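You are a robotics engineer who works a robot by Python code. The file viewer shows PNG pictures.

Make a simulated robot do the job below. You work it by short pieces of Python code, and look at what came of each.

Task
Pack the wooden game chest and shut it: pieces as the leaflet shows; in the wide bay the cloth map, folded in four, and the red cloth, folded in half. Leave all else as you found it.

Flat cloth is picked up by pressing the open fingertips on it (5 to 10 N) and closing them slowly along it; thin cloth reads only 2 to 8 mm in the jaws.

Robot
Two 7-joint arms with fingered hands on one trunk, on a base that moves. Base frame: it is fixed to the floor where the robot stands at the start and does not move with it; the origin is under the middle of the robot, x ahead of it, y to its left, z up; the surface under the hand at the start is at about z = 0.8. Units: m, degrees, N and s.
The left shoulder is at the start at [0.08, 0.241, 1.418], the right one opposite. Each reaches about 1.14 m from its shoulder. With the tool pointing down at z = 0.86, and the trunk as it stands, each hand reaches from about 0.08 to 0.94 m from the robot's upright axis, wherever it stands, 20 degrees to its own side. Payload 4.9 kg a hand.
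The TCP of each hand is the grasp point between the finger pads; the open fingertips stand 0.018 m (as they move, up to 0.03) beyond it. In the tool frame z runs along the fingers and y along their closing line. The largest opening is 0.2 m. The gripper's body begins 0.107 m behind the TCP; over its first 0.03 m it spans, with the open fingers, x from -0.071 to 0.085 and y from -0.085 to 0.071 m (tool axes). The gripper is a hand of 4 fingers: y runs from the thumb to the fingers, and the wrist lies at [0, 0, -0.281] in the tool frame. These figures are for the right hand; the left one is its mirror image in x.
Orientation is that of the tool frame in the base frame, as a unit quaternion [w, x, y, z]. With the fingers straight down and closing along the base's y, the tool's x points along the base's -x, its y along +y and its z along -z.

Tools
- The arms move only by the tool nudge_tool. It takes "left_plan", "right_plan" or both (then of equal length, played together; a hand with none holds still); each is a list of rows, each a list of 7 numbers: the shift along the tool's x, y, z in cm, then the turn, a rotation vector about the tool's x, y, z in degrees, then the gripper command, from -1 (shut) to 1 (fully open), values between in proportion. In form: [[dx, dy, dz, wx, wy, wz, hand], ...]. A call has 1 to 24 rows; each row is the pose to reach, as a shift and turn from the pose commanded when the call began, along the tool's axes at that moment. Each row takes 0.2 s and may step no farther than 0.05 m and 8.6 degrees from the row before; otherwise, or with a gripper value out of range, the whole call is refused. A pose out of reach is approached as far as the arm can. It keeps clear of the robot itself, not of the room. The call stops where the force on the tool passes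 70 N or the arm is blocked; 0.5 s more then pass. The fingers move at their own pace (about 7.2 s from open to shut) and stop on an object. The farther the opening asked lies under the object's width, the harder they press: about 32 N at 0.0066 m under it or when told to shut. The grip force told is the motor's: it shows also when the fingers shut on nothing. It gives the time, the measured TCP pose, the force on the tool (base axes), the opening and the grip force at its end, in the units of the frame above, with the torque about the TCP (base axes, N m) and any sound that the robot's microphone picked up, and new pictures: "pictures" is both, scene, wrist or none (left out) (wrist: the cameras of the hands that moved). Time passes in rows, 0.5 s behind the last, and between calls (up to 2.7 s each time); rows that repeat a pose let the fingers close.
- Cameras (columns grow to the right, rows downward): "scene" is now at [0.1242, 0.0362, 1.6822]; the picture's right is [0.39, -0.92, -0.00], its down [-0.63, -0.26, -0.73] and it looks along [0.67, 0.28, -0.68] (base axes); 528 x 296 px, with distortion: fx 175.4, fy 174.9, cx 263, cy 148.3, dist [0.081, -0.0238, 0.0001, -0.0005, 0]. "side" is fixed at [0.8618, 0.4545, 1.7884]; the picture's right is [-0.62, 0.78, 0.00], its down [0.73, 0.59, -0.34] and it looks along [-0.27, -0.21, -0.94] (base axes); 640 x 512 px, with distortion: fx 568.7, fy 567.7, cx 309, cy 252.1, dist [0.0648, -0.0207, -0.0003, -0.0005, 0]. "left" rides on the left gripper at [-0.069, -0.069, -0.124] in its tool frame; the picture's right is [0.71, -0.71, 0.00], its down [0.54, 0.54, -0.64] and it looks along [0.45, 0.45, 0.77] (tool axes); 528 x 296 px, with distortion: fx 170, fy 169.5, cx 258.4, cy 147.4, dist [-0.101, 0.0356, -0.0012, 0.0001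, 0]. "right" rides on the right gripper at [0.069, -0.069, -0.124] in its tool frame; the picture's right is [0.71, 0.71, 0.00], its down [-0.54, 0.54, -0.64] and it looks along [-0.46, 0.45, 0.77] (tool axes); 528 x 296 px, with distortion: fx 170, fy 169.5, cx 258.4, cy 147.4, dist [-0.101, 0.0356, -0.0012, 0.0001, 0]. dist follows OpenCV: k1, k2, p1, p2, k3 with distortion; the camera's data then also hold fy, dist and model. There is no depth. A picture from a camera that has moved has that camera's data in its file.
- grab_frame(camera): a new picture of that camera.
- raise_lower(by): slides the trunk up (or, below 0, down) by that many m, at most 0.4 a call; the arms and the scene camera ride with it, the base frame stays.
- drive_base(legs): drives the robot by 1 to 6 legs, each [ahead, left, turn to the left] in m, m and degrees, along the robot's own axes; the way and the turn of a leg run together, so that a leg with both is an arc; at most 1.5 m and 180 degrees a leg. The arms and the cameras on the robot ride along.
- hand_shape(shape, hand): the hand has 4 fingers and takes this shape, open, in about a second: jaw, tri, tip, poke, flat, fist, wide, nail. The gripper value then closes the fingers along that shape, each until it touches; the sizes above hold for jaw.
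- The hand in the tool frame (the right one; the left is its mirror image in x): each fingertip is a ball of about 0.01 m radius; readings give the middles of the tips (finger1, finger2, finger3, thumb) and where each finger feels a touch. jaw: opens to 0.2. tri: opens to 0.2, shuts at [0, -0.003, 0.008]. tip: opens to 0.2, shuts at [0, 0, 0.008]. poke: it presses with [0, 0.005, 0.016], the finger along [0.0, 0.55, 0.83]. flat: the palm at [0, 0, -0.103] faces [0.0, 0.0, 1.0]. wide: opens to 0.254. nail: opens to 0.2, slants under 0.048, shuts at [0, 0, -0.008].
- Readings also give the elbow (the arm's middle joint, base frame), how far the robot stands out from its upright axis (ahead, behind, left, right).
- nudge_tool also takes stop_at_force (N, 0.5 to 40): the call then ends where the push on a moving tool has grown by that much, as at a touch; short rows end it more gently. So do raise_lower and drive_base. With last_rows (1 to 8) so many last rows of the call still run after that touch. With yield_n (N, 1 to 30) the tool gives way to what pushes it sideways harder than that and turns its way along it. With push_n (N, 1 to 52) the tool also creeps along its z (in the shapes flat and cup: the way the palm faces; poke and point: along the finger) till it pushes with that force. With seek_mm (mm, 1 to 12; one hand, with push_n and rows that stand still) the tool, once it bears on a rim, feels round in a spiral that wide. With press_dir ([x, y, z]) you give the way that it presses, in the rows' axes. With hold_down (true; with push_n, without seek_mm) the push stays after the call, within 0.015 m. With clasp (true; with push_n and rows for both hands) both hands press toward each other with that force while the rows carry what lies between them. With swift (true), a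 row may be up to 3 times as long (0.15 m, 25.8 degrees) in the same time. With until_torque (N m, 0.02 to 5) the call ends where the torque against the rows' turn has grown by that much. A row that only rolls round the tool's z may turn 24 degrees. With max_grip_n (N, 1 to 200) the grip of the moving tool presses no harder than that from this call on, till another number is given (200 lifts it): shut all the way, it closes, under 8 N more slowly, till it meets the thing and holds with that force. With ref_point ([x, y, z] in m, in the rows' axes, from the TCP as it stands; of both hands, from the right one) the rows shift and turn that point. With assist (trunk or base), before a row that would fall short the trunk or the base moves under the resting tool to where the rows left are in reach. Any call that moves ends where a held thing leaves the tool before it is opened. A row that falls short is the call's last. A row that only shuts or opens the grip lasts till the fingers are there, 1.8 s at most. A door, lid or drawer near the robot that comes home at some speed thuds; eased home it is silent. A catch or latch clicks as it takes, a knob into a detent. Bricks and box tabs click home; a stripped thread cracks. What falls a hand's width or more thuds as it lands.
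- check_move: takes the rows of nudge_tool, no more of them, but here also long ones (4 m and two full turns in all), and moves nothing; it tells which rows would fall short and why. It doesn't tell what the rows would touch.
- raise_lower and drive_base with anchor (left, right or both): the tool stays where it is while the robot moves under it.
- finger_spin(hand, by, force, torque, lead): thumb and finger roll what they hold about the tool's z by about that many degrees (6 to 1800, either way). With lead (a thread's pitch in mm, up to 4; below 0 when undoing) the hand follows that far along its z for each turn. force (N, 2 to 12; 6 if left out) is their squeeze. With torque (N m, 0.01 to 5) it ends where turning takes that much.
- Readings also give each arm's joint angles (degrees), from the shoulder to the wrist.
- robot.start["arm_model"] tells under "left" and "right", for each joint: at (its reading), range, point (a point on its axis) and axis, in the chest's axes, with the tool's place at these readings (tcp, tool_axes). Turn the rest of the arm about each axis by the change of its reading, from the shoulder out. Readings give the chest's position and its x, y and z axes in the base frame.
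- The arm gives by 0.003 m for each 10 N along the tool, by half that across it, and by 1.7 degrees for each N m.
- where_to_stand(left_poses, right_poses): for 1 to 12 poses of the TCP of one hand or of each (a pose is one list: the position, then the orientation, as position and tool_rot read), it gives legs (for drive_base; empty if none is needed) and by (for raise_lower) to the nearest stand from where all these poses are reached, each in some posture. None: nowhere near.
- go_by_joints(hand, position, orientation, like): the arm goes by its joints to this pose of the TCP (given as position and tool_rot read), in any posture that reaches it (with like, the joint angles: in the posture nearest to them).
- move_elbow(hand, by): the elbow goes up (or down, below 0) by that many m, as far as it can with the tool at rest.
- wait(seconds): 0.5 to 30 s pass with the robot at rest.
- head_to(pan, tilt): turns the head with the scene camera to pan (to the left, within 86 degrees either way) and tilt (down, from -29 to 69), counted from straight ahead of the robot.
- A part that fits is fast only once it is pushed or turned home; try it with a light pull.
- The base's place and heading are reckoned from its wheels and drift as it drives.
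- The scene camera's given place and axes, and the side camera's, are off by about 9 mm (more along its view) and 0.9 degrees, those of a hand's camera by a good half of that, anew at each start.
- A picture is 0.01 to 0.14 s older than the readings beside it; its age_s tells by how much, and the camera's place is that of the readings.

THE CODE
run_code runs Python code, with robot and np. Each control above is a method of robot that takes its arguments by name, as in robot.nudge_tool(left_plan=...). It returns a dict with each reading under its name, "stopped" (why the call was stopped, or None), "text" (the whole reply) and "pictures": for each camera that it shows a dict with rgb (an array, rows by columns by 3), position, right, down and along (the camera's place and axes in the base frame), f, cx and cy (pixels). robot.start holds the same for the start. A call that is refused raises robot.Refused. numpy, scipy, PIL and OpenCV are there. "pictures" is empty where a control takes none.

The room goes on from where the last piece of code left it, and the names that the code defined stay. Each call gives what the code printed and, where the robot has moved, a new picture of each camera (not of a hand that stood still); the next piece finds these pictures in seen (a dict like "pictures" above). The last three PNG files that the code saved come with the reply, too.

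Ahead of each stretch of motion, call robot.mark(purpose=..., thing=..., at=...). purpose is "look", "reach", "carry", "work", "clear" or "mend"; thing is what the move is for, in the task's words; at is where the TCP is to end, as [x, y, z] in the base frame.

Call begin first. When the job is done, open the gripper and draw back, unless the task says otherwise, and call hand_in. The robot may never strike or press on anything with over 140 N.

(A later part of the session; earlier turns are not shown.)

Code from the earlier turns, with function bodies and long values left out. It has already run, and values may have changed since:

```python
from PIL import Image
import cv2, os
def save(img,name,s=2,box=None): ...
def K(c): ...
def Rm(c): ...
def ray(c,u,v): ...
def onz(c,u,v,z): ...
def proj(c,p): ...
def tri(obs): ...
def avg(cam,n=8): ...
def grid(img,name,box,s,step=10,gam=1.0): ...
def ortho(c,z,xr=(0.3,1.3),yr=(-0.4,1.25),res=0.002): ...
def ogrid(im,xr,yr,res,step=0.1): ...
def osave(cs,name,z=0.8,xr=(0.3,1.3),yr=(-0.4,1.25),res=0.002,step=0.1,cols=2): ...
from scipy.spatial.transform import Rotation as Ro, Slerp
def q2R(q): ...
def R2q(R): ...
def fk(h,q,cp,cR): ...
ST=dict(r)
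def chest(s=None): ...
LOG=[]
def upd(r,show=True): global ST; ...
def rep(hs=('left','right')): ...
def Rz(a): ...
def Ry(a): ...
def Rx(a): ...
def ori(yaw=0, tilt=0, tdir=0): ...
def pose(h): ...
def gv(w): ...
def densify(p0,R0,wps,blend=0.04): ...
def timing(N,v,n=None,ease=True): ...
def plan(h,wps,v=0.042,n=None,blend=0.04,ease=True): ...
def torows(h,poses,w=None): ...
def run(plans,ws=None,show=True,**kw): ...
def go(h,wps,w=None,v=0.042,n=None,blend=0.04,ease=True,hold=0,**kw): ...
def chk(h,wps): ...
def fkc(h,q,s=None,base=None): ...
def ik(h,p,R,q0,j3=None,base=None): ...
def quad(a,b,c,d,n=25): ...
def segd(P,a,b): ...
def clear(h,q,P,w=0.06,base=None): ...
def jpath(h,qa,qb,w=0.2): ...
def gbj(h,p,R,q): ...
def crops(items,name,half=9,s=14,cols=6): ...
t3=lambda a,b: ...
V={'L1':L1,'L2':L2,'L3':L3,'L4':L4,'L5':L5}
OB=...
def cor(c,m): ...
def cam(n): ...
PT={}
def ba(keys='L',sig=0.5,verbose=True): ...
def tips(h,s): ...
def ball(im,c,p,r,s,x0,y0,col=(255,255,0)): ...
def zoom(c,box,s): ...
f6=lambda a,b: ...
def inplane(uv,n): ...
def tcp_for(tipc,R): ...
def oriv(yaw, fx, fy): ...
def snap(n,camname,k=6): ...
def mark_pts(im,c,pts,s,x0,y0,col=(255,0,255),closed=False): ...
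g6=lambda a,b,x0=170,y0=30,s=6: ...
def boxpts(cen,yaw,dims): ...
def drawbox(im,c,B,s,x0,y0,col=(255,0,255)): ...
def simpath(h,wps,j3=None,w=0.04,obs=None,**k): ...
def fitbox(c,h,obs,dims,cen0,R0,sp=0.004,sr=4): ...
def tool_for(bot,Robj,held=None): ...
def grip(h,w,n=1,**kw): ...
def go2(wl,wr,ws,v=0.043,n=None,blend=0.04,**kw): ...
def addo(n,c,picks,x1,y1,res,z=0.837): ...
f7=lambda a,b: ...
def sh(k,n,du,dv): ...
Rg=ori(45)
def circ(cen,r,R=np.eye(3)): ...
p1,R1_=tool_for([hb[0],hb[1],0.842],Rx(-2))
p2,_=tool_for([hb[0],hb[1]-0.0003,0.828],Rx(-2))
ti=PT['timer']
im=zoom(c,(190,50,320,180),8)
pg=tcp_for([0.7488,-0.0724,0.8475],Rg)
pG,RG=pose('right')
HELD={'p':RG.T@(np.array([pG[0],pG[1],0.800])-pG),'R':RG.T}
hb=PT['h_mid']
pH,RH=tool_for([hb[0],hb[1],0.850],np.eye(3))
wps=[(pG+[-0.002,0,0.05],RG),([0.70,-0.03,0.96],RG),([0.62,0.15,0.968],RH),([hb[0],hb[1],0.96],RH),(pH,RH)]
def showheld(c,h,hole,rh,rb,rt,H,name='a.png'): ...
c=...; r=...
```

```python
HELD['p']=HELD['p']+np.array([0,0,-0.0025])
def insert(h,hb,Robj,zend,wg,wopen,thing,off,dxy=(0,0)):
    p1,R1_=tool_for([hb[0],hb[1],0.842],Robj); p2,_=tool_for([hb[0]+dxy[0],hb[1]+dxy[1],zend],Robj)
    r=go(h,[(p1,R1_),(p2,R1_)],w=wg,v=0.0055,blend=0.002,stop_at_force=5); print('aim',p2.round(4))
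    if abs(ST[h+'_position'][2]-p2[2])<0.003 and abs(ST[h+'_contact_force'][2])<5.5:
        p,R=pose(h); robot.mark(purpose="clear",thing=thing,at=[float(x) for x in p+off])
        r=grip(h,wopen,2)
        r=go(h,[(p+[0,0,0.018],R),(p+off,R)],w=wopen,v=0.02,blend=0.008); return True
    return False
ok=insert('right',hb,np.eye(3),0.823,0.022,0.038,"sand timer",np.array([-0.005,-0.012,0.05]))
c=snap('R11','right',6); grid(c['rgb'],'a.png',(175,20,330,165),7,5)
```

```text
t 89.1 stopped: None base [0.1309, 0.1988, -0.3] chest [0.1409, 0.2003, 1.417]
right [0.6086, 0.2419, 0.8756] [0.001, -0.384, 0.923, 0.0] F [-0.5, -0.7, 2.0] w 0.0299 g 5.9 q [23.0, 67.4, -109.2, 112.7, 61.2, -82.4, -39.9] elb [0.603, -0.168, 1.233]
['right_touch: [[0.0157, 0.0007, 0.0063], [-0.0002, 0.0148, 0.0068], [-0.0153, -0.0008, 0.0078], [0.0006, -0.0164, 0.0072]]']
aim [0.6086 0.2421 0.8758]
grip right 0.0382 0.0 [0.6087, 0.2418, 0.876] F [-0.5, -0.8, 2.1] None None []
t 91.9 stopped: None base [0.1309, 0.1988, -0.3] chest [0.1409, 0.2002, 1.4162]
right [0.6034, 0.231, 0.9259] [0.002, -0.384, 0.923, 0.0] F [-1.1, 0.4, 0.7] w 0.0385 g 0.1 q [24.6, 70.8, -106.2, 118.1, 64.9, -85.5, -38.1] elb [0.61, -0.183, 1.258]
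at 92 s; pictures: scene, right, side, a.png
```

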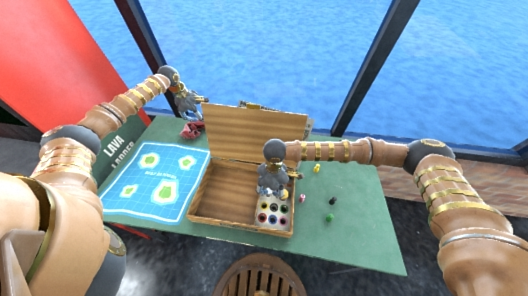

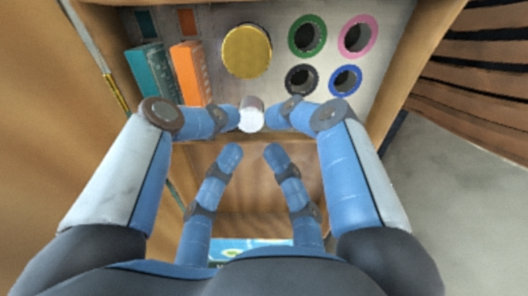

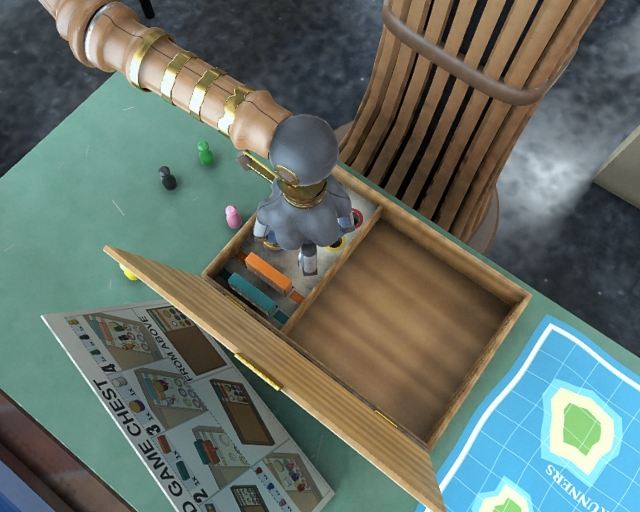

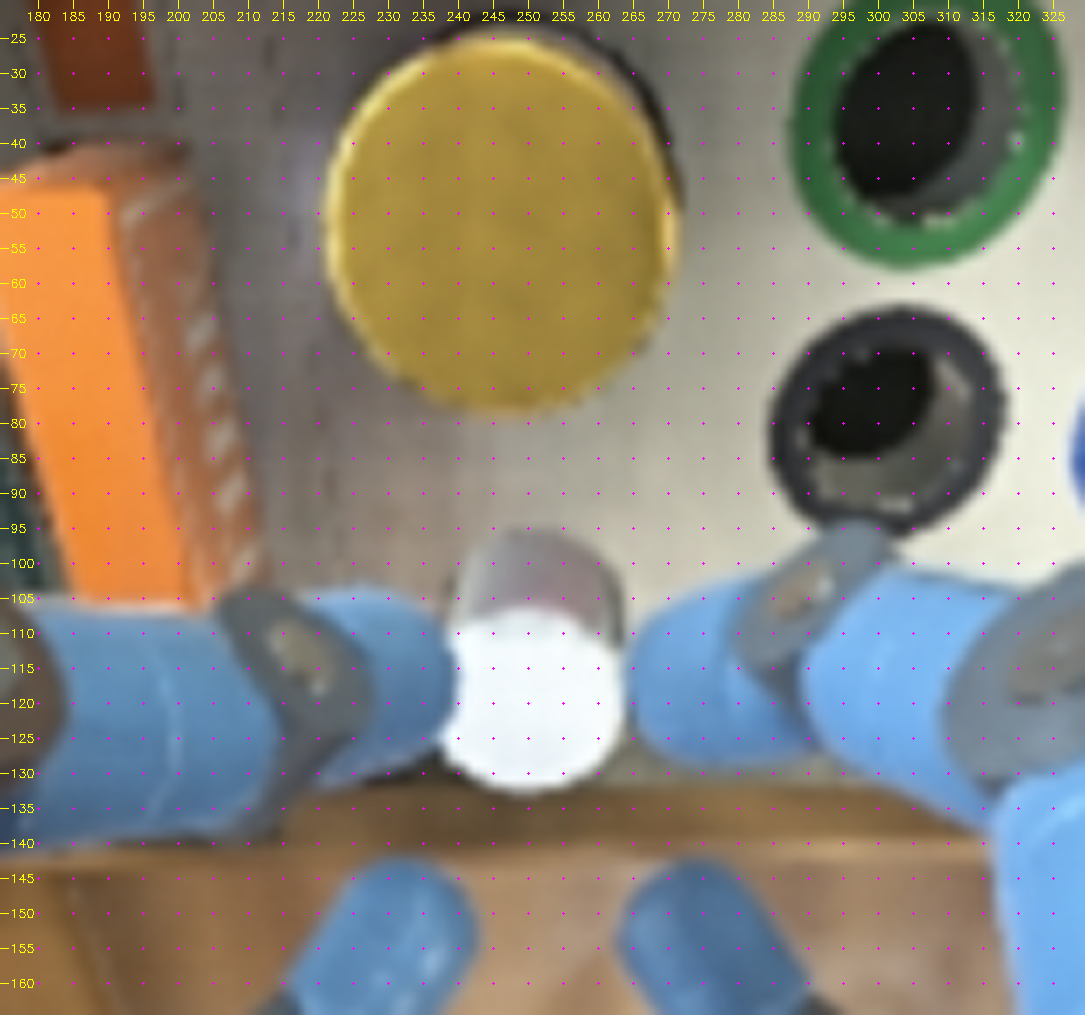

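```python
PROF=[(0,0.012),(0.024,0.012),(0.041,0.006),(0.053,0.0103),(0.061,0.006)]
def pawn_overlay(c,bot,Rp=np.eye(3),s=10,half=26):
    bot=np.array(bot,float); u,v=proj(c,bot+Rp@[0,0,0.032])[0]; x0=int(u)-half; y0=int(v)-half
    M=np.array([[1/s,0,x0-0.5+0.5/s],[0,1/s,y0-0.5+0.5/s]]); n=2*half*s
    im=np.ascontiguousarray(cv2.warpAffine(c['rgb'],M,(n,n),flags=cv2.INTER_CUBIC|cv2.WARP_INVERSE_MAP))
    for z,rr in PROF:
        for a,b in proj(c,circ(bot+Rp@[0,0,z],rr,Rp))[::2]: cv2.circle(im,(int((a-x0+.5)*s),int((b-y0+.5)*s)),1,(255,255,255) if z>0.05 else (0,255,255),-1)
    return im
def sheet(ims,name,cols=4):
    while len(ims)%cols: ims.append(ims[0]*0)
    Image.fromarray(np.vstack([np.hstack(ims[i:i+cols]) for i in range(0,len(ims),cols)])).save(name)
PB={}
for k in ['green','black','pink']: PB[k]=onz(cam('S0'),*OB[k]['S0'],0.861); PB[k][2]=0.8
for k,kk in [('yellow','yellow'),('red','redtop'),('blue','bluetop')]: PB[k]=np.array([PT[kk][0],PT[kk][1],0.8])
print({k:v.round(4) for k,v in PB.items()})
sheet([pawn_overlay(cam(n),PB[k],s=8,half=24) for k,n in [('red','L4'),('red','L3'),('blue','L13'),('blue','L2'),('green','S0'),('green','R9'),('black','S0'),('black','R2'),('pink','S0'),('pink','R8'),('yellow','R3'),('yellow','R2')]],'a.png')
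```

```text
{'green': array([ 0.553 , -0.0524,  0.8   ]), 'black': array([ 0.637 , -0.0709,  0.8   ]), 'pink': array([0.6199, 0.0764, 0.8   ]), 'yellow': array([0.8101, 0.0015, 0.8   ]), 'red': array([0.8965, 0.5712, 0.8   ]), 'blue': array([1.0299, 0.6554, 0.8   ])}
at 92 s; pictures: a.png
```

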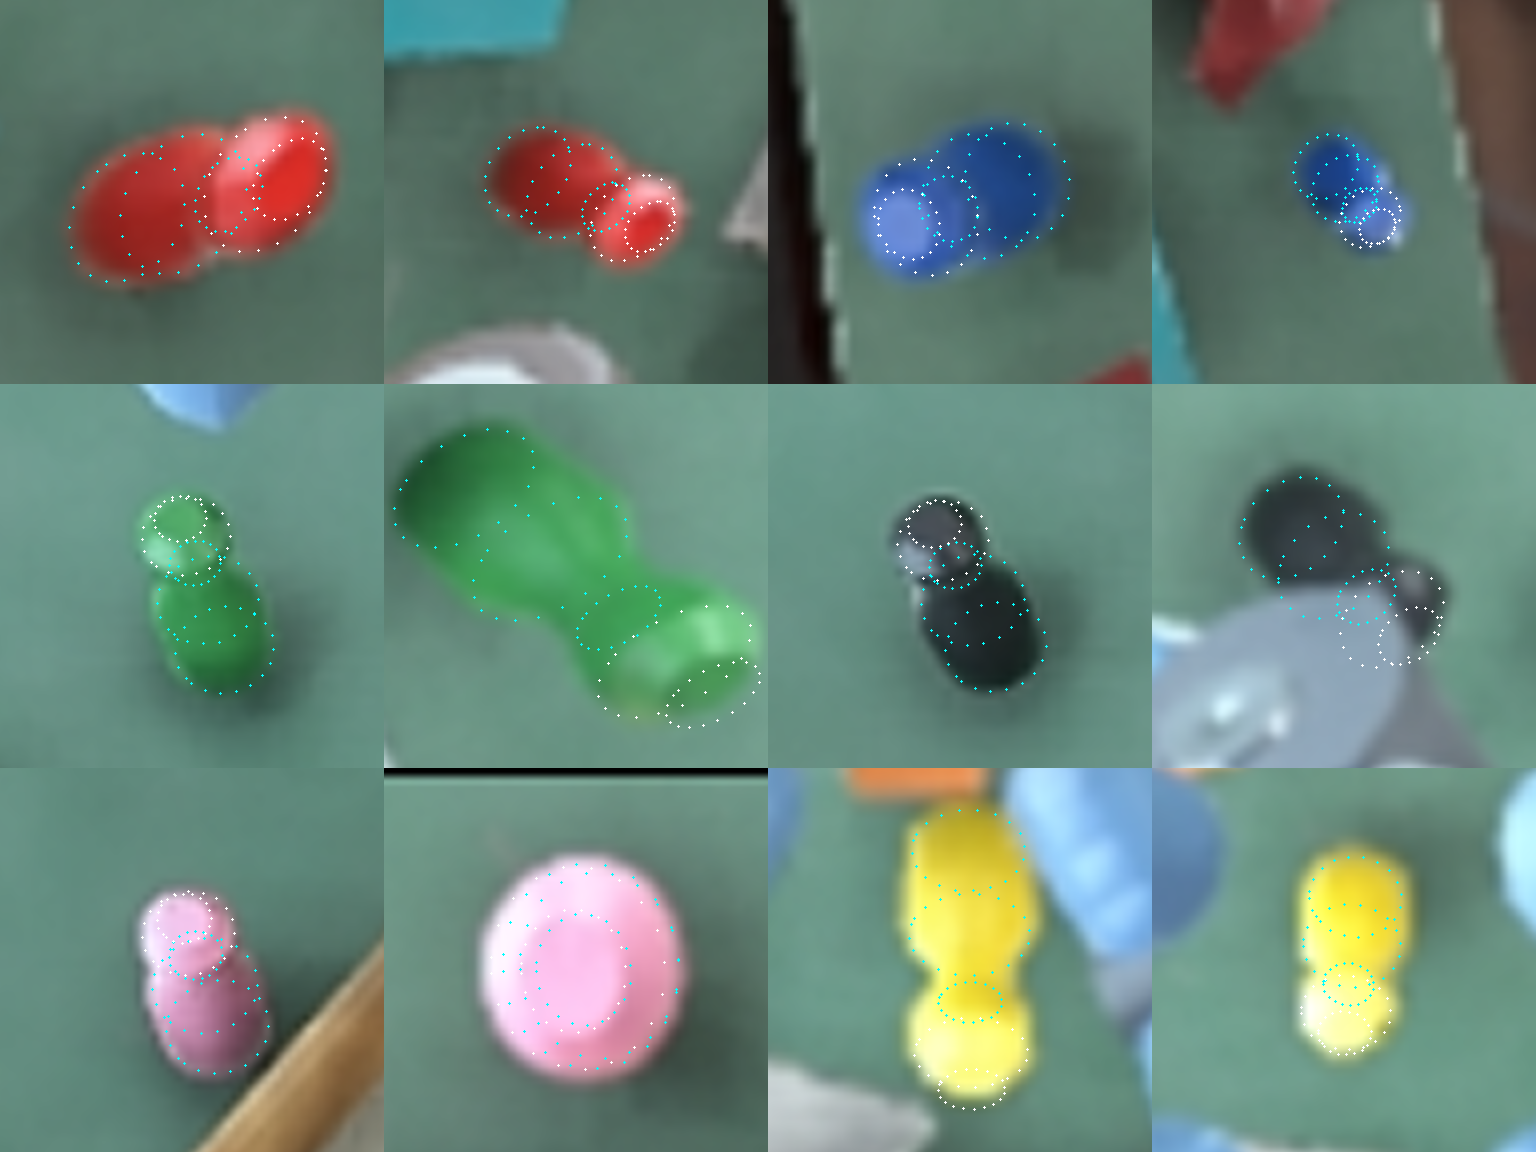

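```python
PROF=[(0,0.012),(0.026,0.0122),(0.040,0.0065),(0.047,0.0102),(0.055,0.0104),(0.060,0.006)]
PB['green'][1]=-0.0535; PB['black'][1]=-0.072; PB['pink'][1]=0.076; PB['yellow'][1]=0.001
NS=[20]
def snapn(h,k=6):
    NS[0]+=1; n=h[0].upper()+str(NS[0]); snap(n,h,k); return cam(n)
def hover(h,k,via,Rg,j3=-105):
    b=PB[k]; wps=via+[(tcp_for([b[0],b[1],0.880],Rg),Rg)]
    simpath(h,wps,j3,w=0.035,blend=0.025)
    robot.mark(purpose="reach",thing=k+" pawn",at=[float(x) for x in tcp_for([b[0],b[1],0.851],Rg)])
    r=go(h,wps,w=0.034,v=0.04,blend=0.025); c=snapn(h)
    Image.fromarray(pawn_overlay(c,b,s=12,half=32)).save('a.png'); return c
c=hover('right','green',[([0.57,0.08,0.935],Rg),([0.555,-0.04,0.92],Rg)],Rg)
```

```text
unreach [ 0.554 -0.049  0.899] 0.06
unreach [ 0.553 -0.054  0.888] 0.07
9 rows; end q [  93.   38. -114.  134.   37. -111.  -93.] {}
t 94.4 stopped: None base [0.1309, 0.1988, -0.3] chest [0.1401, 0.1984, 1.4168]
right [0.5531, -0.0553, 0.8884] [-0.003, -0.384, 0.924, -0.002] F [0.2, 0.6, 1.1] w 0.0342 g 0.1 q [64.8, 79.7, -125.6, 133.5, 56.6, -73.4, -58.1] elb [0.427, -0.424, 1.313]
at 94 s; pictures: scene, right, side, a.png
```

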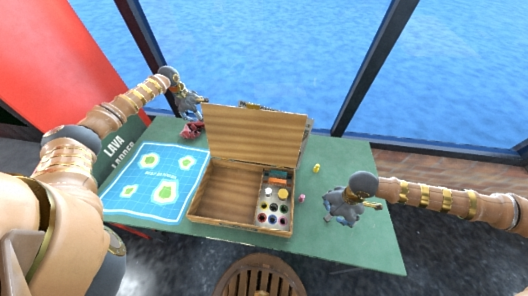

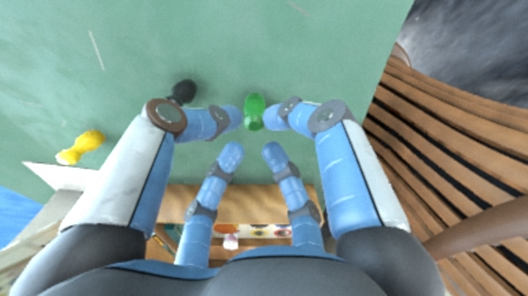

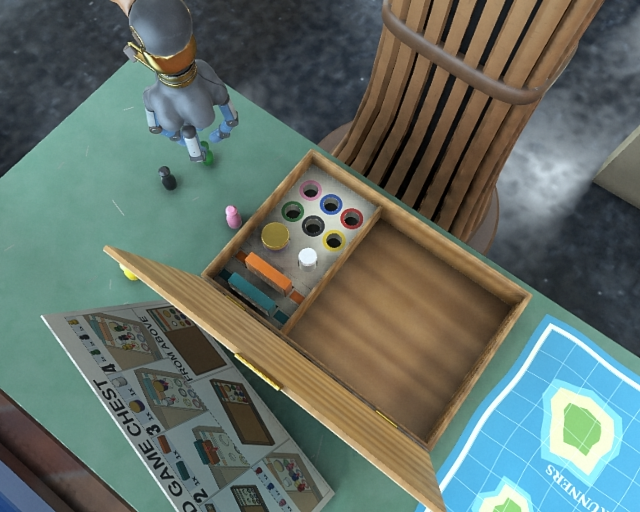

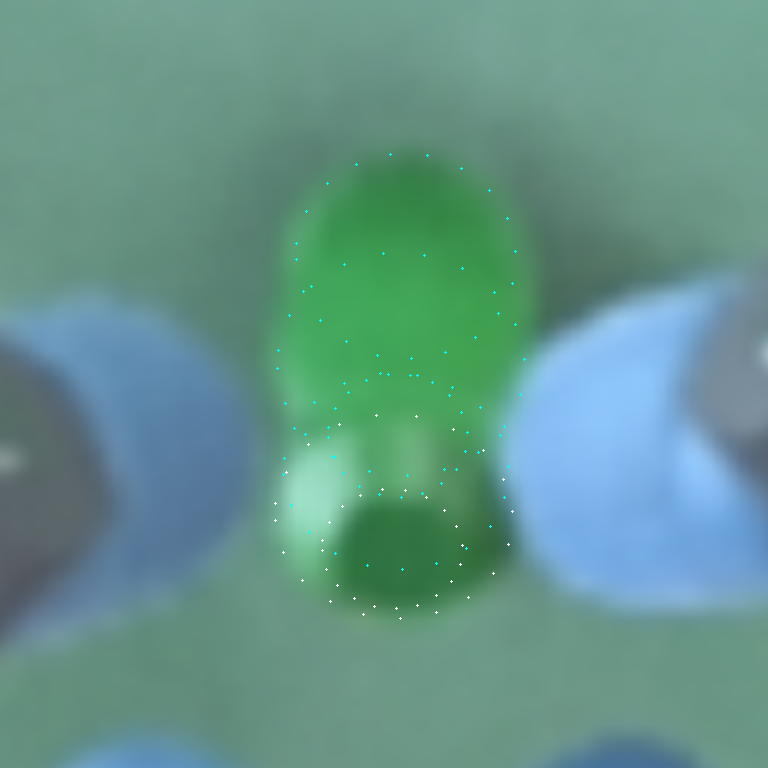

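```python
def camoff(h):
    s=robot.start; c=s['pictures'][h]; R=q2R(s[h+'_tool_rot']); return R.T@(c['position']-np.array(s[h+'_position'])),R.T@Rm(c)
def refresh(h,verbose=True):
    c=robot.grab_frame(camera=h)['pictures'][h]; sx=-1 if h=='left' else 1
    o,Rc=CO[h]; U,_,Vt=np.linalg.svd(Rm(c)@Rc.T); R=U@Vt; p=np.array(c['position'])-R@o
    if verbose: print('settled by',((p-pose(h)[0])*1000).round(1))
    return p,R
CO={h:camoff(h) for h in ['left','right']}; print(CO['right'][0])
p,R=refresh('right')
```

```text
[ 0.06860733 -0.06973711 -0.12326289]
settled by [ 0.  -0.8 -0.1]
at 94 s; pictures: none, as the robot has not moved
```

```python
def pickcarry(h,k,Rg,via,Robj,j3=-108,zh=0.850,v=0.038):
    global HELD
    b=PB[k]; pg=tcp_for([b[0],b[1],0.851],Rg)
    r=go(h,[(pg,Rg)],w=0.031,v=0.012,stop_at_force=6)
    r=grip(h,0.010,3,max_grip_n=8)
    pG,RG=pose(h)
    HELD={'p':RG.T@(np.array([b[0],b[1],0.800])+(pG-pg)*[1,1,0]-pG),'R':RG.T}
    hb=PT['h_'+k]; pH,RH=tool_for([hb[0],hb[1],zh],Robj)
    wps=via(pG,RG,pH,RH)+[(pH,RH)]
    if not(ST[h+'_grip_force']>4 and ST[h+'_width']>0.013): print('no grip'); return
    simpath(h,wps,j3,w=0.025,blend=0.02)
    robot.mark(purpose="carry",thing=k+" pawn",at=[float(x) for x in pH-[0,0,0.028]])
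    r=go(h,wps,w=0.010,v=v,blend=0.02); c=snapn(h,8); viewheld(h,c,hb); return c
def viewheld(h,c,hb):
    p,R=pose(h); bot=p+R@HELD['p']; Rp=R@HELD['R']; print('bottom',bot.round(4),'hole',hb.round(4))
    s=14;half=34; im=pawn_overlay(c,bot,Rp,s=s,half=half); u,v=proj(c,bot+Rp@[0,0,0.032])[0]
    mark_pts(im,c,circ(hb,0.0138),s,int(u)-half,int(v)-half,(255,0,255),True); mark_pts(im,c,circ(hb,0.021),s,int(u)-half,int(v)-half,(255,0,255),True); Image.fromarray(im).save('a.png')
c=pickcarry('right','green',Rg,lambda pG,RG,pH,RH:[(pG+[0,0.003,0.06],RG),([0.55,0.04,0.965],RG),([pH[0],pH[1],0.962],RH)],Rx(-8))
```

```text
t 96.1 stopped: None base [0.1309, 0.1988, -0.3] chest [0.1401, 0.1984, 1.4167]
right [0.5536, -0.0525, 0.8596] [0.002, -0.384, 0.924, 0.001] F [0.0, -0.2, 0.8] w 0.0311 g 0.0 q [64.6, 77.4, -128.2, 130.9, 53.6, -71.5, -58.6] elb [0.426, -0.4201, 1.294]
grip right 0.024 7.9 [0.5535, -0.0526, 0.8596] F [0.0, 0.0, 0.8] None [[0.0111, 0.0002, 0.0059], [0.0001, 0.0098, 0.0059], [-0.0099, -0.0003, 0.0062], [-0.0008, -0.0117, 0.0057]] []
unreach [ 0.553 -0.052  0.88 ] 0.05
10 rows; end q [  32.   61. -108.  126.   57. -101.  -38.] {}
t 99.3 stopped: stopped in row 6 (right hand): the held thing left the tool; the commanded pose is now the measured one base [0.1309, 0.1988, -0.3] chest [0.14, 0.1983, 1.4168]
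right [0.5501, 0.0421, 0.962] [0.0, -0.383, 0.924, -0.005] F [-0.9, -0.1, 1.7] w 0.0115 g 0.0 q [51.9, 78.7, -114.4, 138.6, 63.7, -83.5, -44.4] elb [0.51, -0.364, 1.313]
bottom [0.5502 0.0413 0.9024] hole [0.5478 0.1588 0.8387]
at 99 s; pictures: scene, right, side, a.png
```

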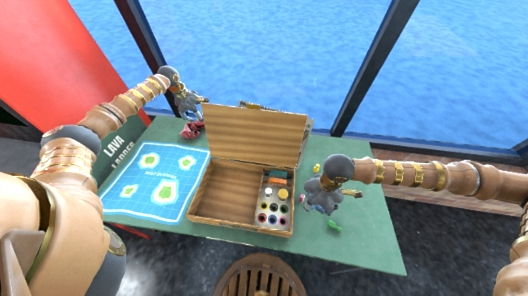

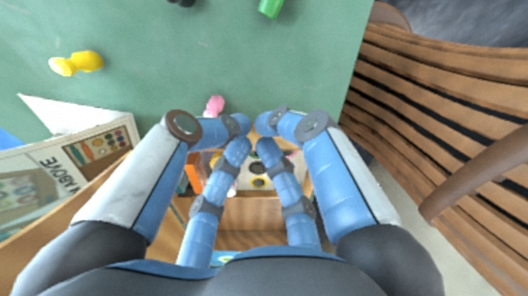

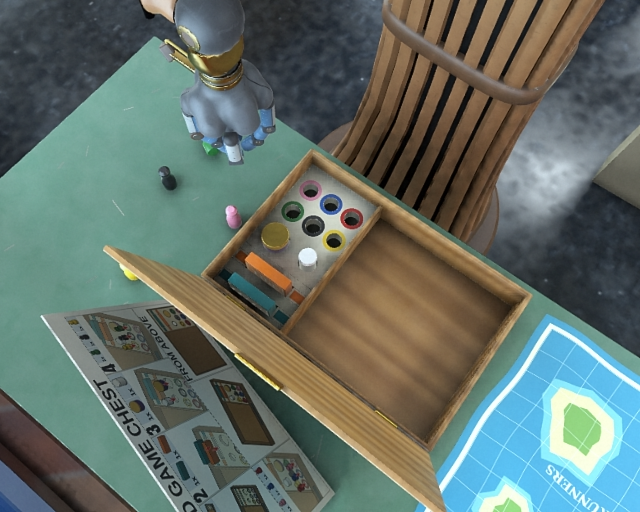

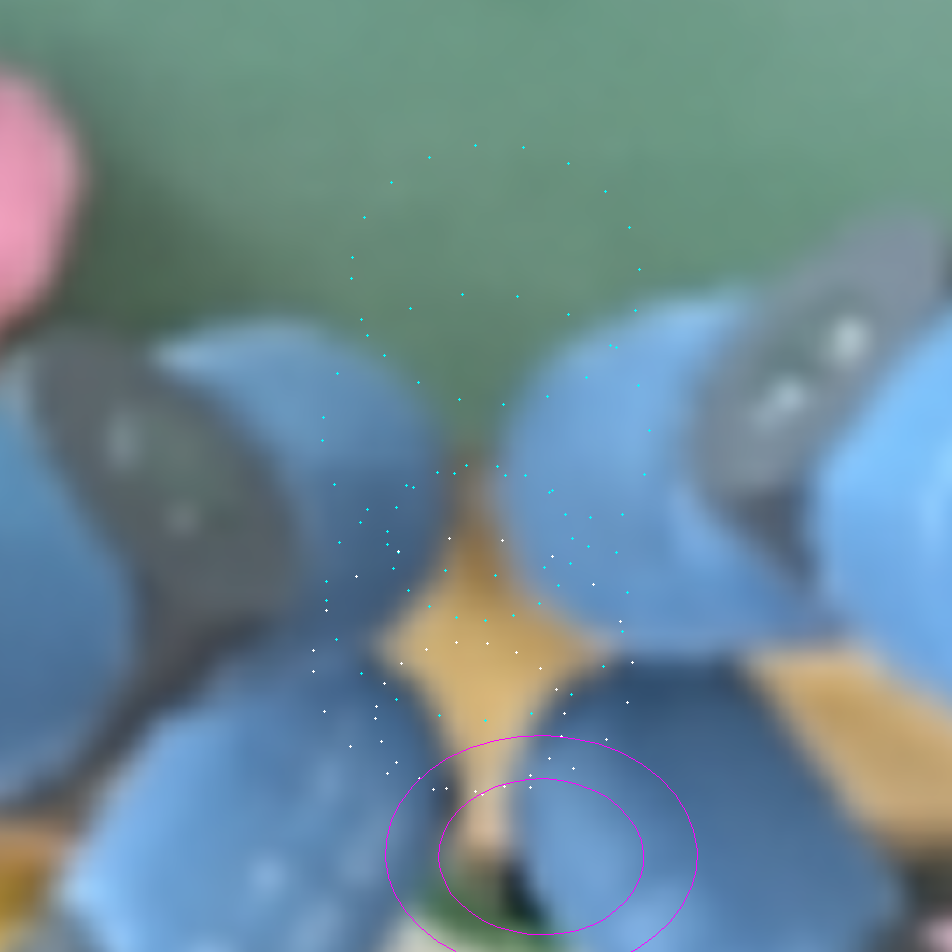

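```python
print(LOG[-1][:1500])
cs=snap('S19','side',8); cc=snap('C19','scene',8); cr=cam('R%d'%NS[0])
grid(cs['rgb'],'a.png',(150,110,260,200),10,5)
osave([cs,cc,cr],'b.png',z=0.812,xr=(0.46,0.68),yr=(-0.16,0.04),res=0.0004,step=0.02,cols=3)
```

```text
clock: 99.3
left_position: [0.9494, 0.7, 0.9697]
left_tool_rot: [0.122, 0.386, 0.914, -0.006]
left_contact_force: [-0.7, -1.7, 0.9]
left_moment: [0.41, 0.07, -0.09]
left_width: 0.0411
left_grip_force: 0.0
left_shape: jaw
left_fingertips: [[-0.0292, 0.0, 0.008], [0.0003, 0.0302, 0.0074], [0.0301, -0.0002, 0.008], [-0.0002, -0.0286, 0.0076]]
left_joint angles: [58.7, 70.3, -84.5, 71.1, 73.0, -74.7, 55.8]
left_elbow: [0.471, 0.777, 1.27]
right_position: [0.5501, 0.0421, 0.962]
right_tool_rot: [0.0, -0.383, 0.924, -0.005]
right_contact_force: [-0.9, -0.1, 1.7]
right_moment: [0.05, -0.01, 0.09]
right_width: 0.0115
right_grip_force: 0.0
right_shape: jaw
right_fingertips: [[0.0165, 0.0, 0.0084], [0.0006, 0.016, 0.0085], [-0.0157, 0.0003, 0.0083], [-0.0002, -0.0148, 0.0076]]
right_joint angles: [51.9, 78.7, -114.4, 138.6, 63.7, -83.5, -44.4]
right_elbow: [0.51, -0.364, 1.313]
right joints allow a turn about the tool's z of: [230.0, -150.0]
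trunk travel left (down, up): [-0.435, 0.405]
robot x, y, heading: [0.1309, 0.1988, -0.3]
stands out: [0.87, 0.3, 0.67, 0.64]
chest position: [0.14, 0.1983, 1.4168]
chest axes: [[1.0, -0.0043, -0.0042], [0.0043, 1.0, -0.0005], [0.0042, 0.0005, 1.0]]
head pan, tilt: [10.1, 51.9]
stopped in row 6 (right hand): the held thing left the tool; the commanded pose is now the measured one
at 99 s; pictures: a.png, b.png
```

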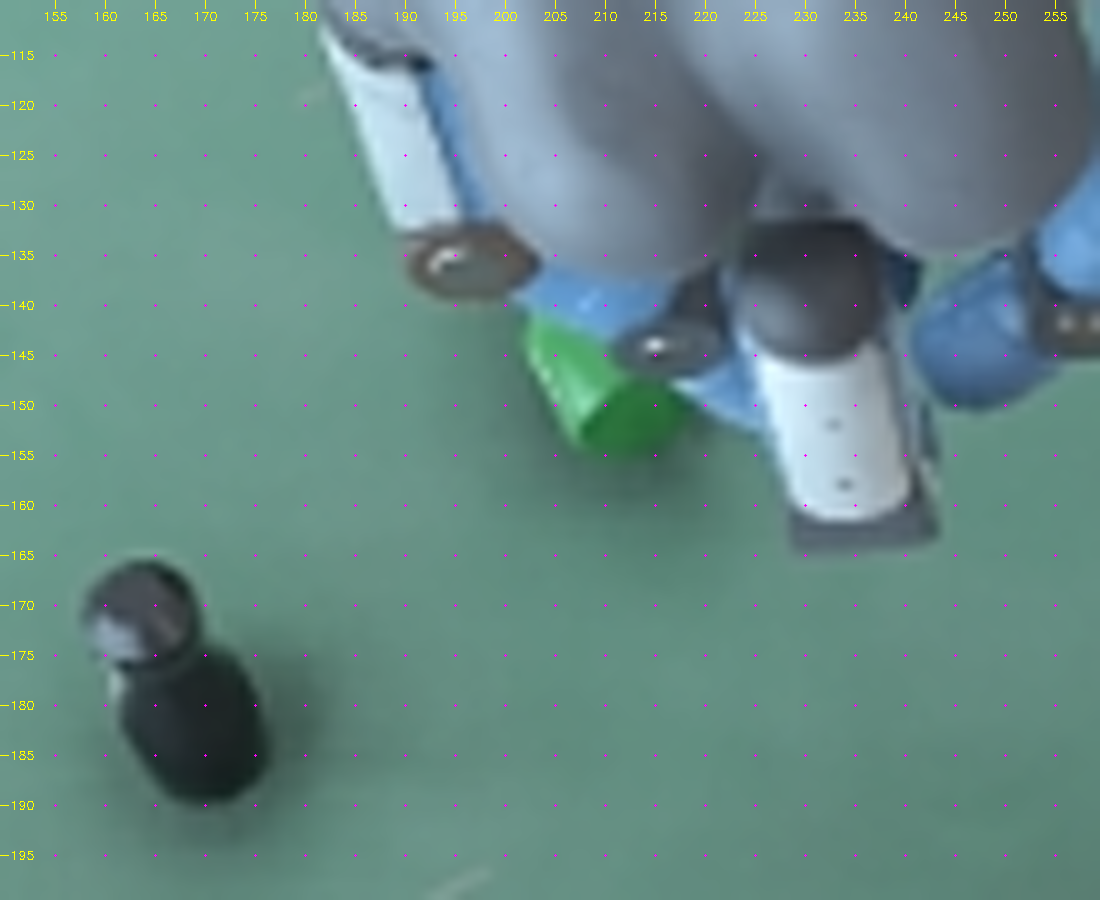

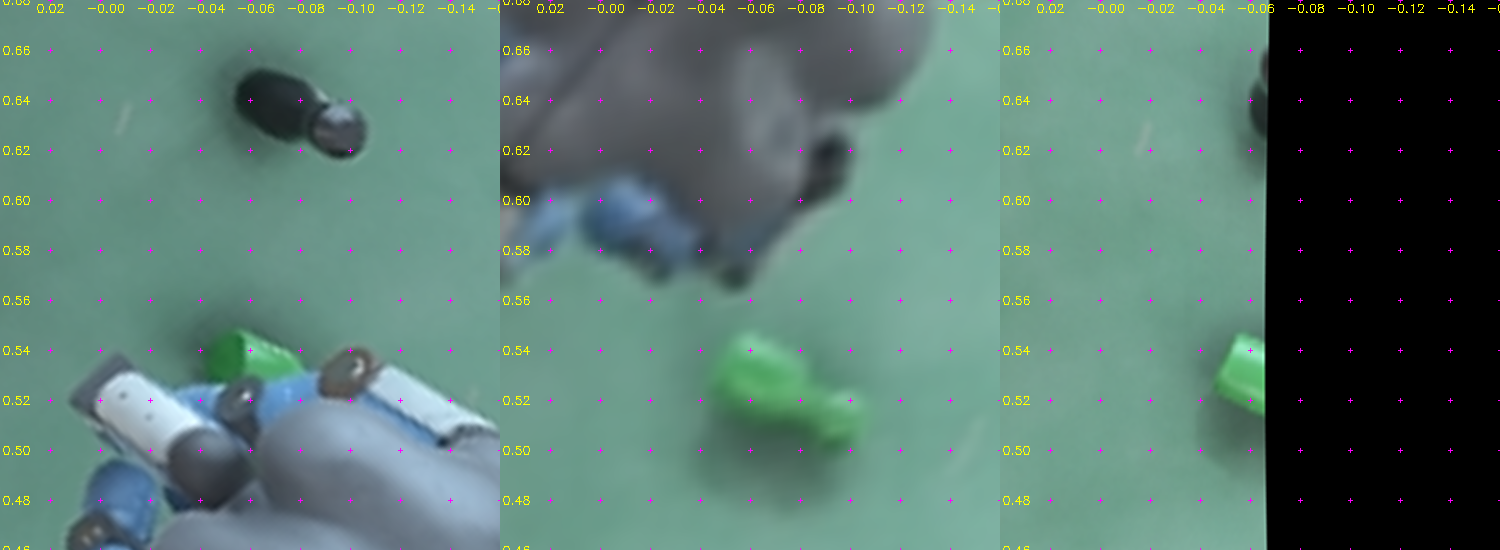

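```python
def lying_R(az,alpha,side):
    A=np.array([np.cos(np.radians(az)),np.sin(np.radians(az)),0]); N=np.array([0,0,1.]); l=np.cross(N,A)
    s,c=np.sin(np.radians(alpha)),np.cos(np.radians(alpha)); b=s*A+c*N; u=-c*A+s*N
    z=-b; cd=side*l; d=np.cross(z,cd); return np.stack([(cd+d)/2**.5,(d-cd)/2**.5,z],1),A,l,b,u
gb=np.array([0.5365,-0.051,0.812]); az=-115
q0=np.array(ST['right_joint angles'])
for side in (1,-1):
    R,A,l,b,u=lying_R(az,40,side); neck=gb+0.040*A; p=tcp_for(neck+0.0175*u,R)
    for j3 in (-140,-120,-100,-80):
        q,e=ik('right',p,R,q0,j3); print('pick',side,j3,q.round(0),round(e,2),fkc('right',q)[2][3].round(2))
    for yaw in (0,-45,-90,45):
        Rr=Rz(yaw)@Ro.from_rotvec(-l*np.pi/2).as_matrix(); n2=np.array([0.56,-0.17,0.84])
        q,e=ik('right',n2+Rr@(p-neck),Rr@R,q0); print('   stand',yaw,(Rr@A).round(2),q.round(0),round(e,2),fkc('right',q)[2][3].round(2))
```

```text
pick 1 -140 [  87.   83. -146.  122.   76.  -13. -172.] 0.11 [ 0.26 -0.48  1.33]
pick 1 -120 [  89.   81. -145.  123.   74.  -16. -172.] 0.37 [ 0.24 -0.48  1.32]
pick 1 -100 [  91.   80. -144.  123.   73.  -19. -172.] 0.58 [ 0.22 -0.48  1.31]
pick 1 -80 [  93.   79. -143.  123.   72.  -21. -172.] 0.77 [ 0.21 -0.48  1.3 ]
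   stand 0 [0. 0. 1.] [  35.   77. -134.  102.   76. -100. -122.] 0.0 [ 0.58 -0.26  1.29]
   stand -45 [ 0. -0.  1.] [  48.   68. -119.   84.   89. -107. -111.] 0.0 [ 0.51 -0.33  1.23]
   stand -90 [0. 0. 1.] [  66.   61. -108.   78.   99. -104.  -91.] 0.0 [ 0.4  -0.38  1.19]
   stand 45 [ 0. -0.  1.] [  32.   77. -147.  122.   43. -104. -132.] 0.0 [ 0.59 -0.25  1.28]
pick -1 -140 [ 100.   74. -140.  124.   73.  -28.    2.] 0.0 [ 0.16 -0.46  1.26]
pick -1 -120 [ 107.   68. -137.  124.   73.  -38.   -3.] 0.09 [ 0.12 -0.44  1.22]
pick -1 -100 [ 107.   68. -136.  124.   73.  -38.   -3.] 0.2 [ 0.12 -0.44  1.22]
pick -1 -80 [ 107.   68. -136.  124.   73.  -39.   -3.] 0.31 [ 0.12 -0.44  1.22]
   stand 0 [0. 0. 1.] [  43.   65. -125.  102.   62. -115.   54.] 0.0 [ 0.52 -0.29  1.21]
   stand -45 [ 0. -0.  1.] [  48.   66. -117.   82.   87. -108.   69.] 0.0 [ 0.51 -0.32  1.22]
   stand -90 [0. 0. 1.] [  44.   85. -147.   75.  -38.   75. -108.] 0.0 [ 0.55 -0.33  1.35]
   stand 45 [ 0. -0.  1.] [  45.   67. -142.  122.   29. -115.   35.] 0.0 [ 0.51 -0.31  1.21]
at 99 s; pictures: none, as the robot has not moved
```

```python
R,A,l,b,u=lying_R(az,40,-1); neck=gb+0.040*A; p=tcp_for(neck+0.0175*u,R)
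def chkplan(h,wps,**k):
    ps=plan(h,wps,**k)
    if len(ps)>24: ps=[ps[i] for i in np.round(np.linspace(0,len(ps)-1,24)).astype(int)]
    r=robot.check_move(**{h+'_plan':torows(h,ps)}); print(len(ps),r['text'])
pre=p+[0,0,0.05]
chkplan('right',[([0.54,-0.05,0.93],None),(pre,R),(p,R)])
Rr=Rz(-30)@Ro.from_rotvec(-l*np.pi/2).as_matrix(); n2=np.array([0.57,-0.17,0.84])
chkplan('right',[(pre,R),(p,R),(pre,R),(n2+Rr@(p-neck)+[0,0,0.04],Rr@R),(n2+Rr@(p-neck),Rr@R)])
print(np.degrees(Ro.from_matrix(pose('right')[1].T@R).magnitude()))
```

```text
22 every row is in reach
right fingertips at the last pose, as now bent (base frame): [[0.519, -0.062, 0.83], [0.539, -0.072, 0.83], [0.532, -0.088, 0.816], [0.512, -0.078, 0.816]]
24 every row is in reach
right fingertips at the last pose, as now bent (base frame): [[0.579, -0.15, 0.818], [0.592, -0.169, 0.818], [0.58, -0.177, 0.835], [0.568, -0.159, 0.834]]
119.60115456557956
at 99 s; pictures: scene, side
```

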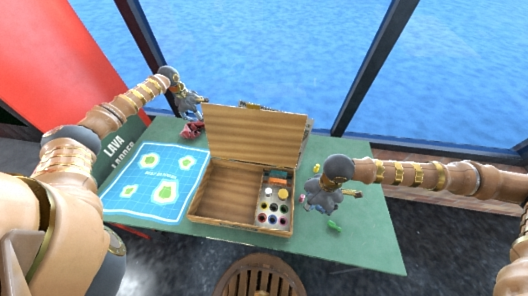

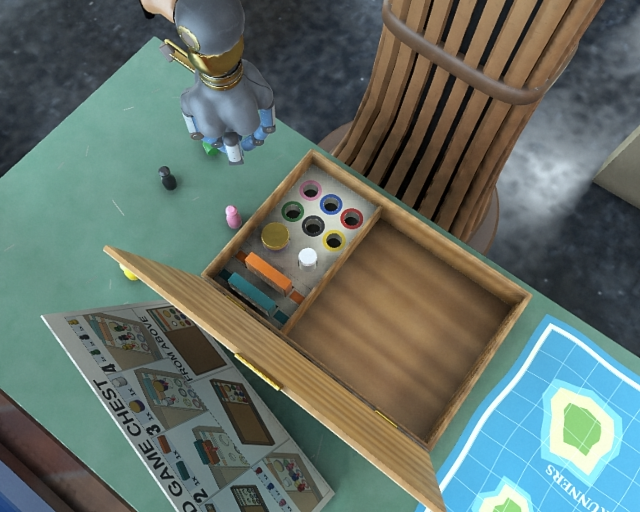

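```python
robot.mark(purpose="mend",thing="green pawn",at=[float(x) for x in p])
pre=p+[0,0,0.04]
r=go('right',[([0.535,-0.055,0.92],Ro.from_matrix([pose('right')[1],R]).mean([0.35,0.65]).as_matrix()),(pre,R)],w=0.040,v=0.042)
c=snapn('right',8); cs=snap('S20','side',8)
def lyR(az): 
    A=np.array([np.cos(np.radians(az)),np.sin(np.radians(az)),0]); return np.stack([np.array([0,0,1.]),np.cross(A,[0,0,1.]),A],1)
sheet([pawn_overlay(c,gb,lyR(az),s=10,half=36),pawn_overlay(cs,gb,lyR(az),s=15,half=24)],'a.png',2)
osave([cs,c],'b.png',z=0.812,xr=(0.46,0.60),yr=(-0.15,-0.01),res=0.0002,step=0.01,cols=2)
```

```text
t 103.4 stopped: None base [0.1309, 0.1988, -0.3] chest [0.1386, 0.1977, 1.4171]
right [0.5236, -0.0802, 0.869] [-0.06, 0.539, 0.77, 0.337] F [2.2, -0.5, 0.0] w 0.0397 g 0.0 q [103.5, 74.2, -136.0, 128.2, 75.0, -34.0, 0.9] elb [0.141, -0.461, 1.267]
at 103 s; pictures: scene, right, side, a.png, b.png
```

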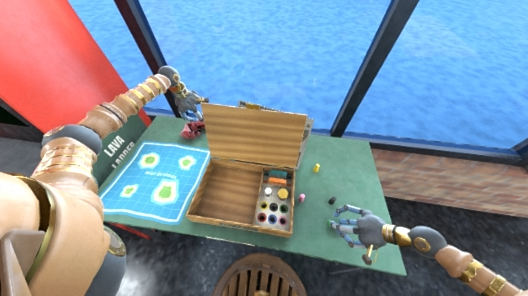

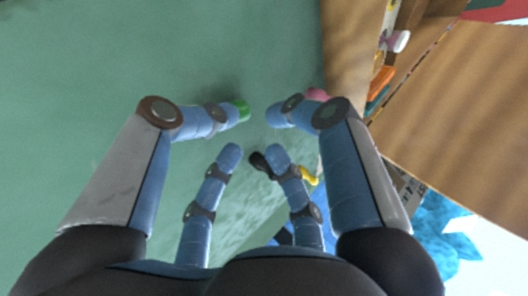

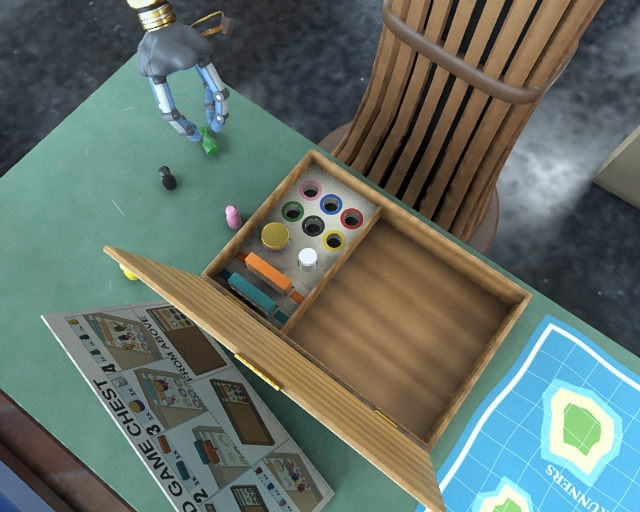

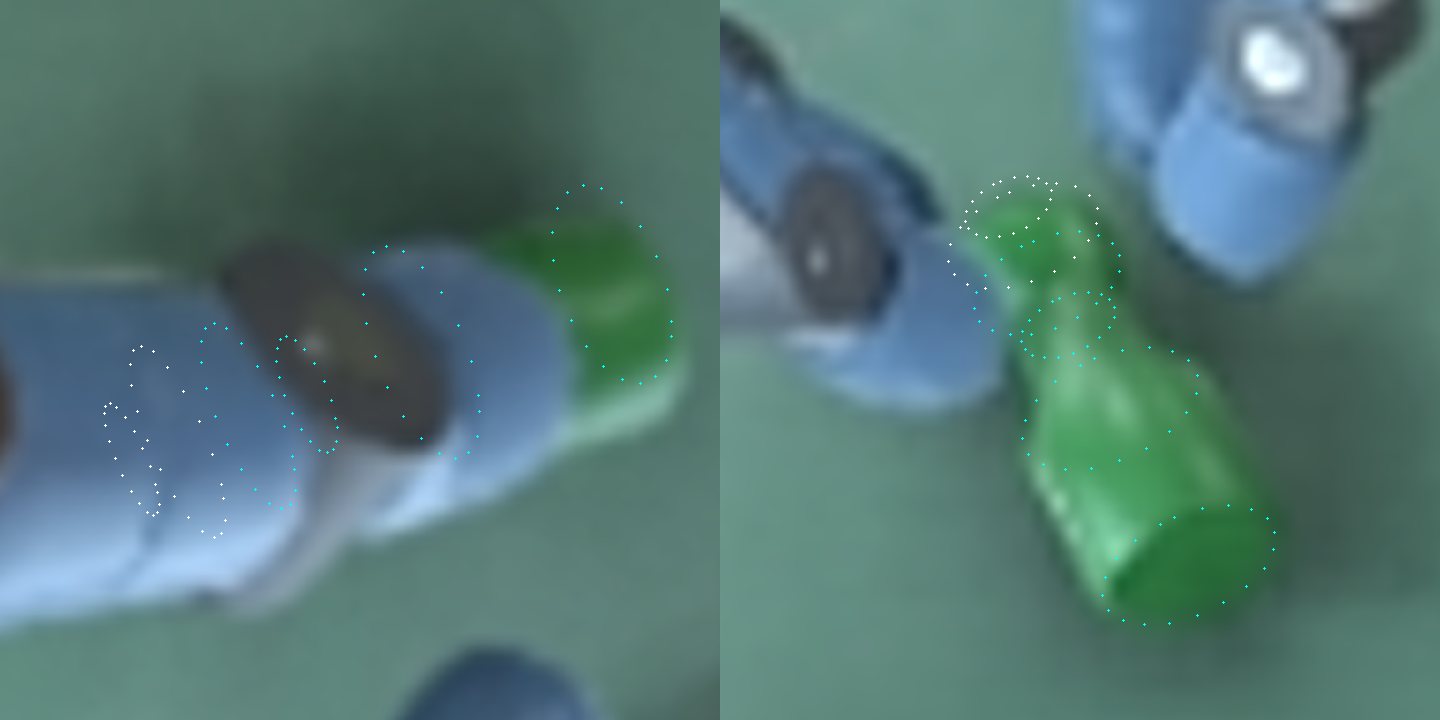

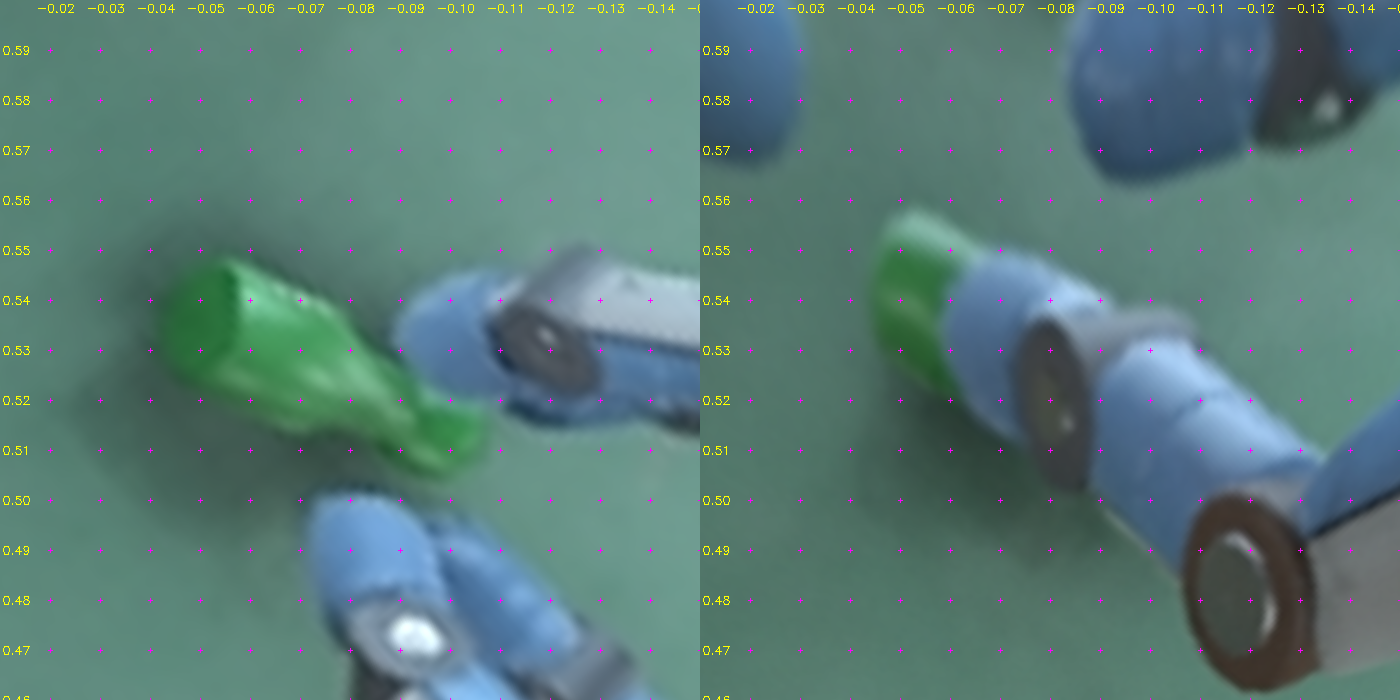

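```python
im=zoom(cs,(160,80,250,170),10)
for t in tips('right',ST): ball(im,cs,t,0.01,10,160,80)
Image.fromarray(im).save('a.png')
sheet([pawn_overlay(c,PB[k],s=10,half=26) for k in ['black','yellow','pink']],'b.png',3)
im=zoom(c,(190,70,330,190),8)
for t in tips('right',ST): ball(im,c,t,0.01,8,190,70)
Image.fromarray(im).save('c.png'); print(refresh('right')[0], pose('right')[0], np.degrees(Ro.from_matrix(refresh('right')[1].T@pose('right')[1]).as_rotvec()))
```

```text
settled by [0.9 0.4 0.8]
settled by [0.9 0.4 0.8]
[ 0.52452142 -0.07980589  0.86983865] [ 0.5236 -0.0802  0.869 ] [ 0.10918198 -0.18992675  0.085778  ]
at 103 s; pictures: a.png, b.png, c.png
```

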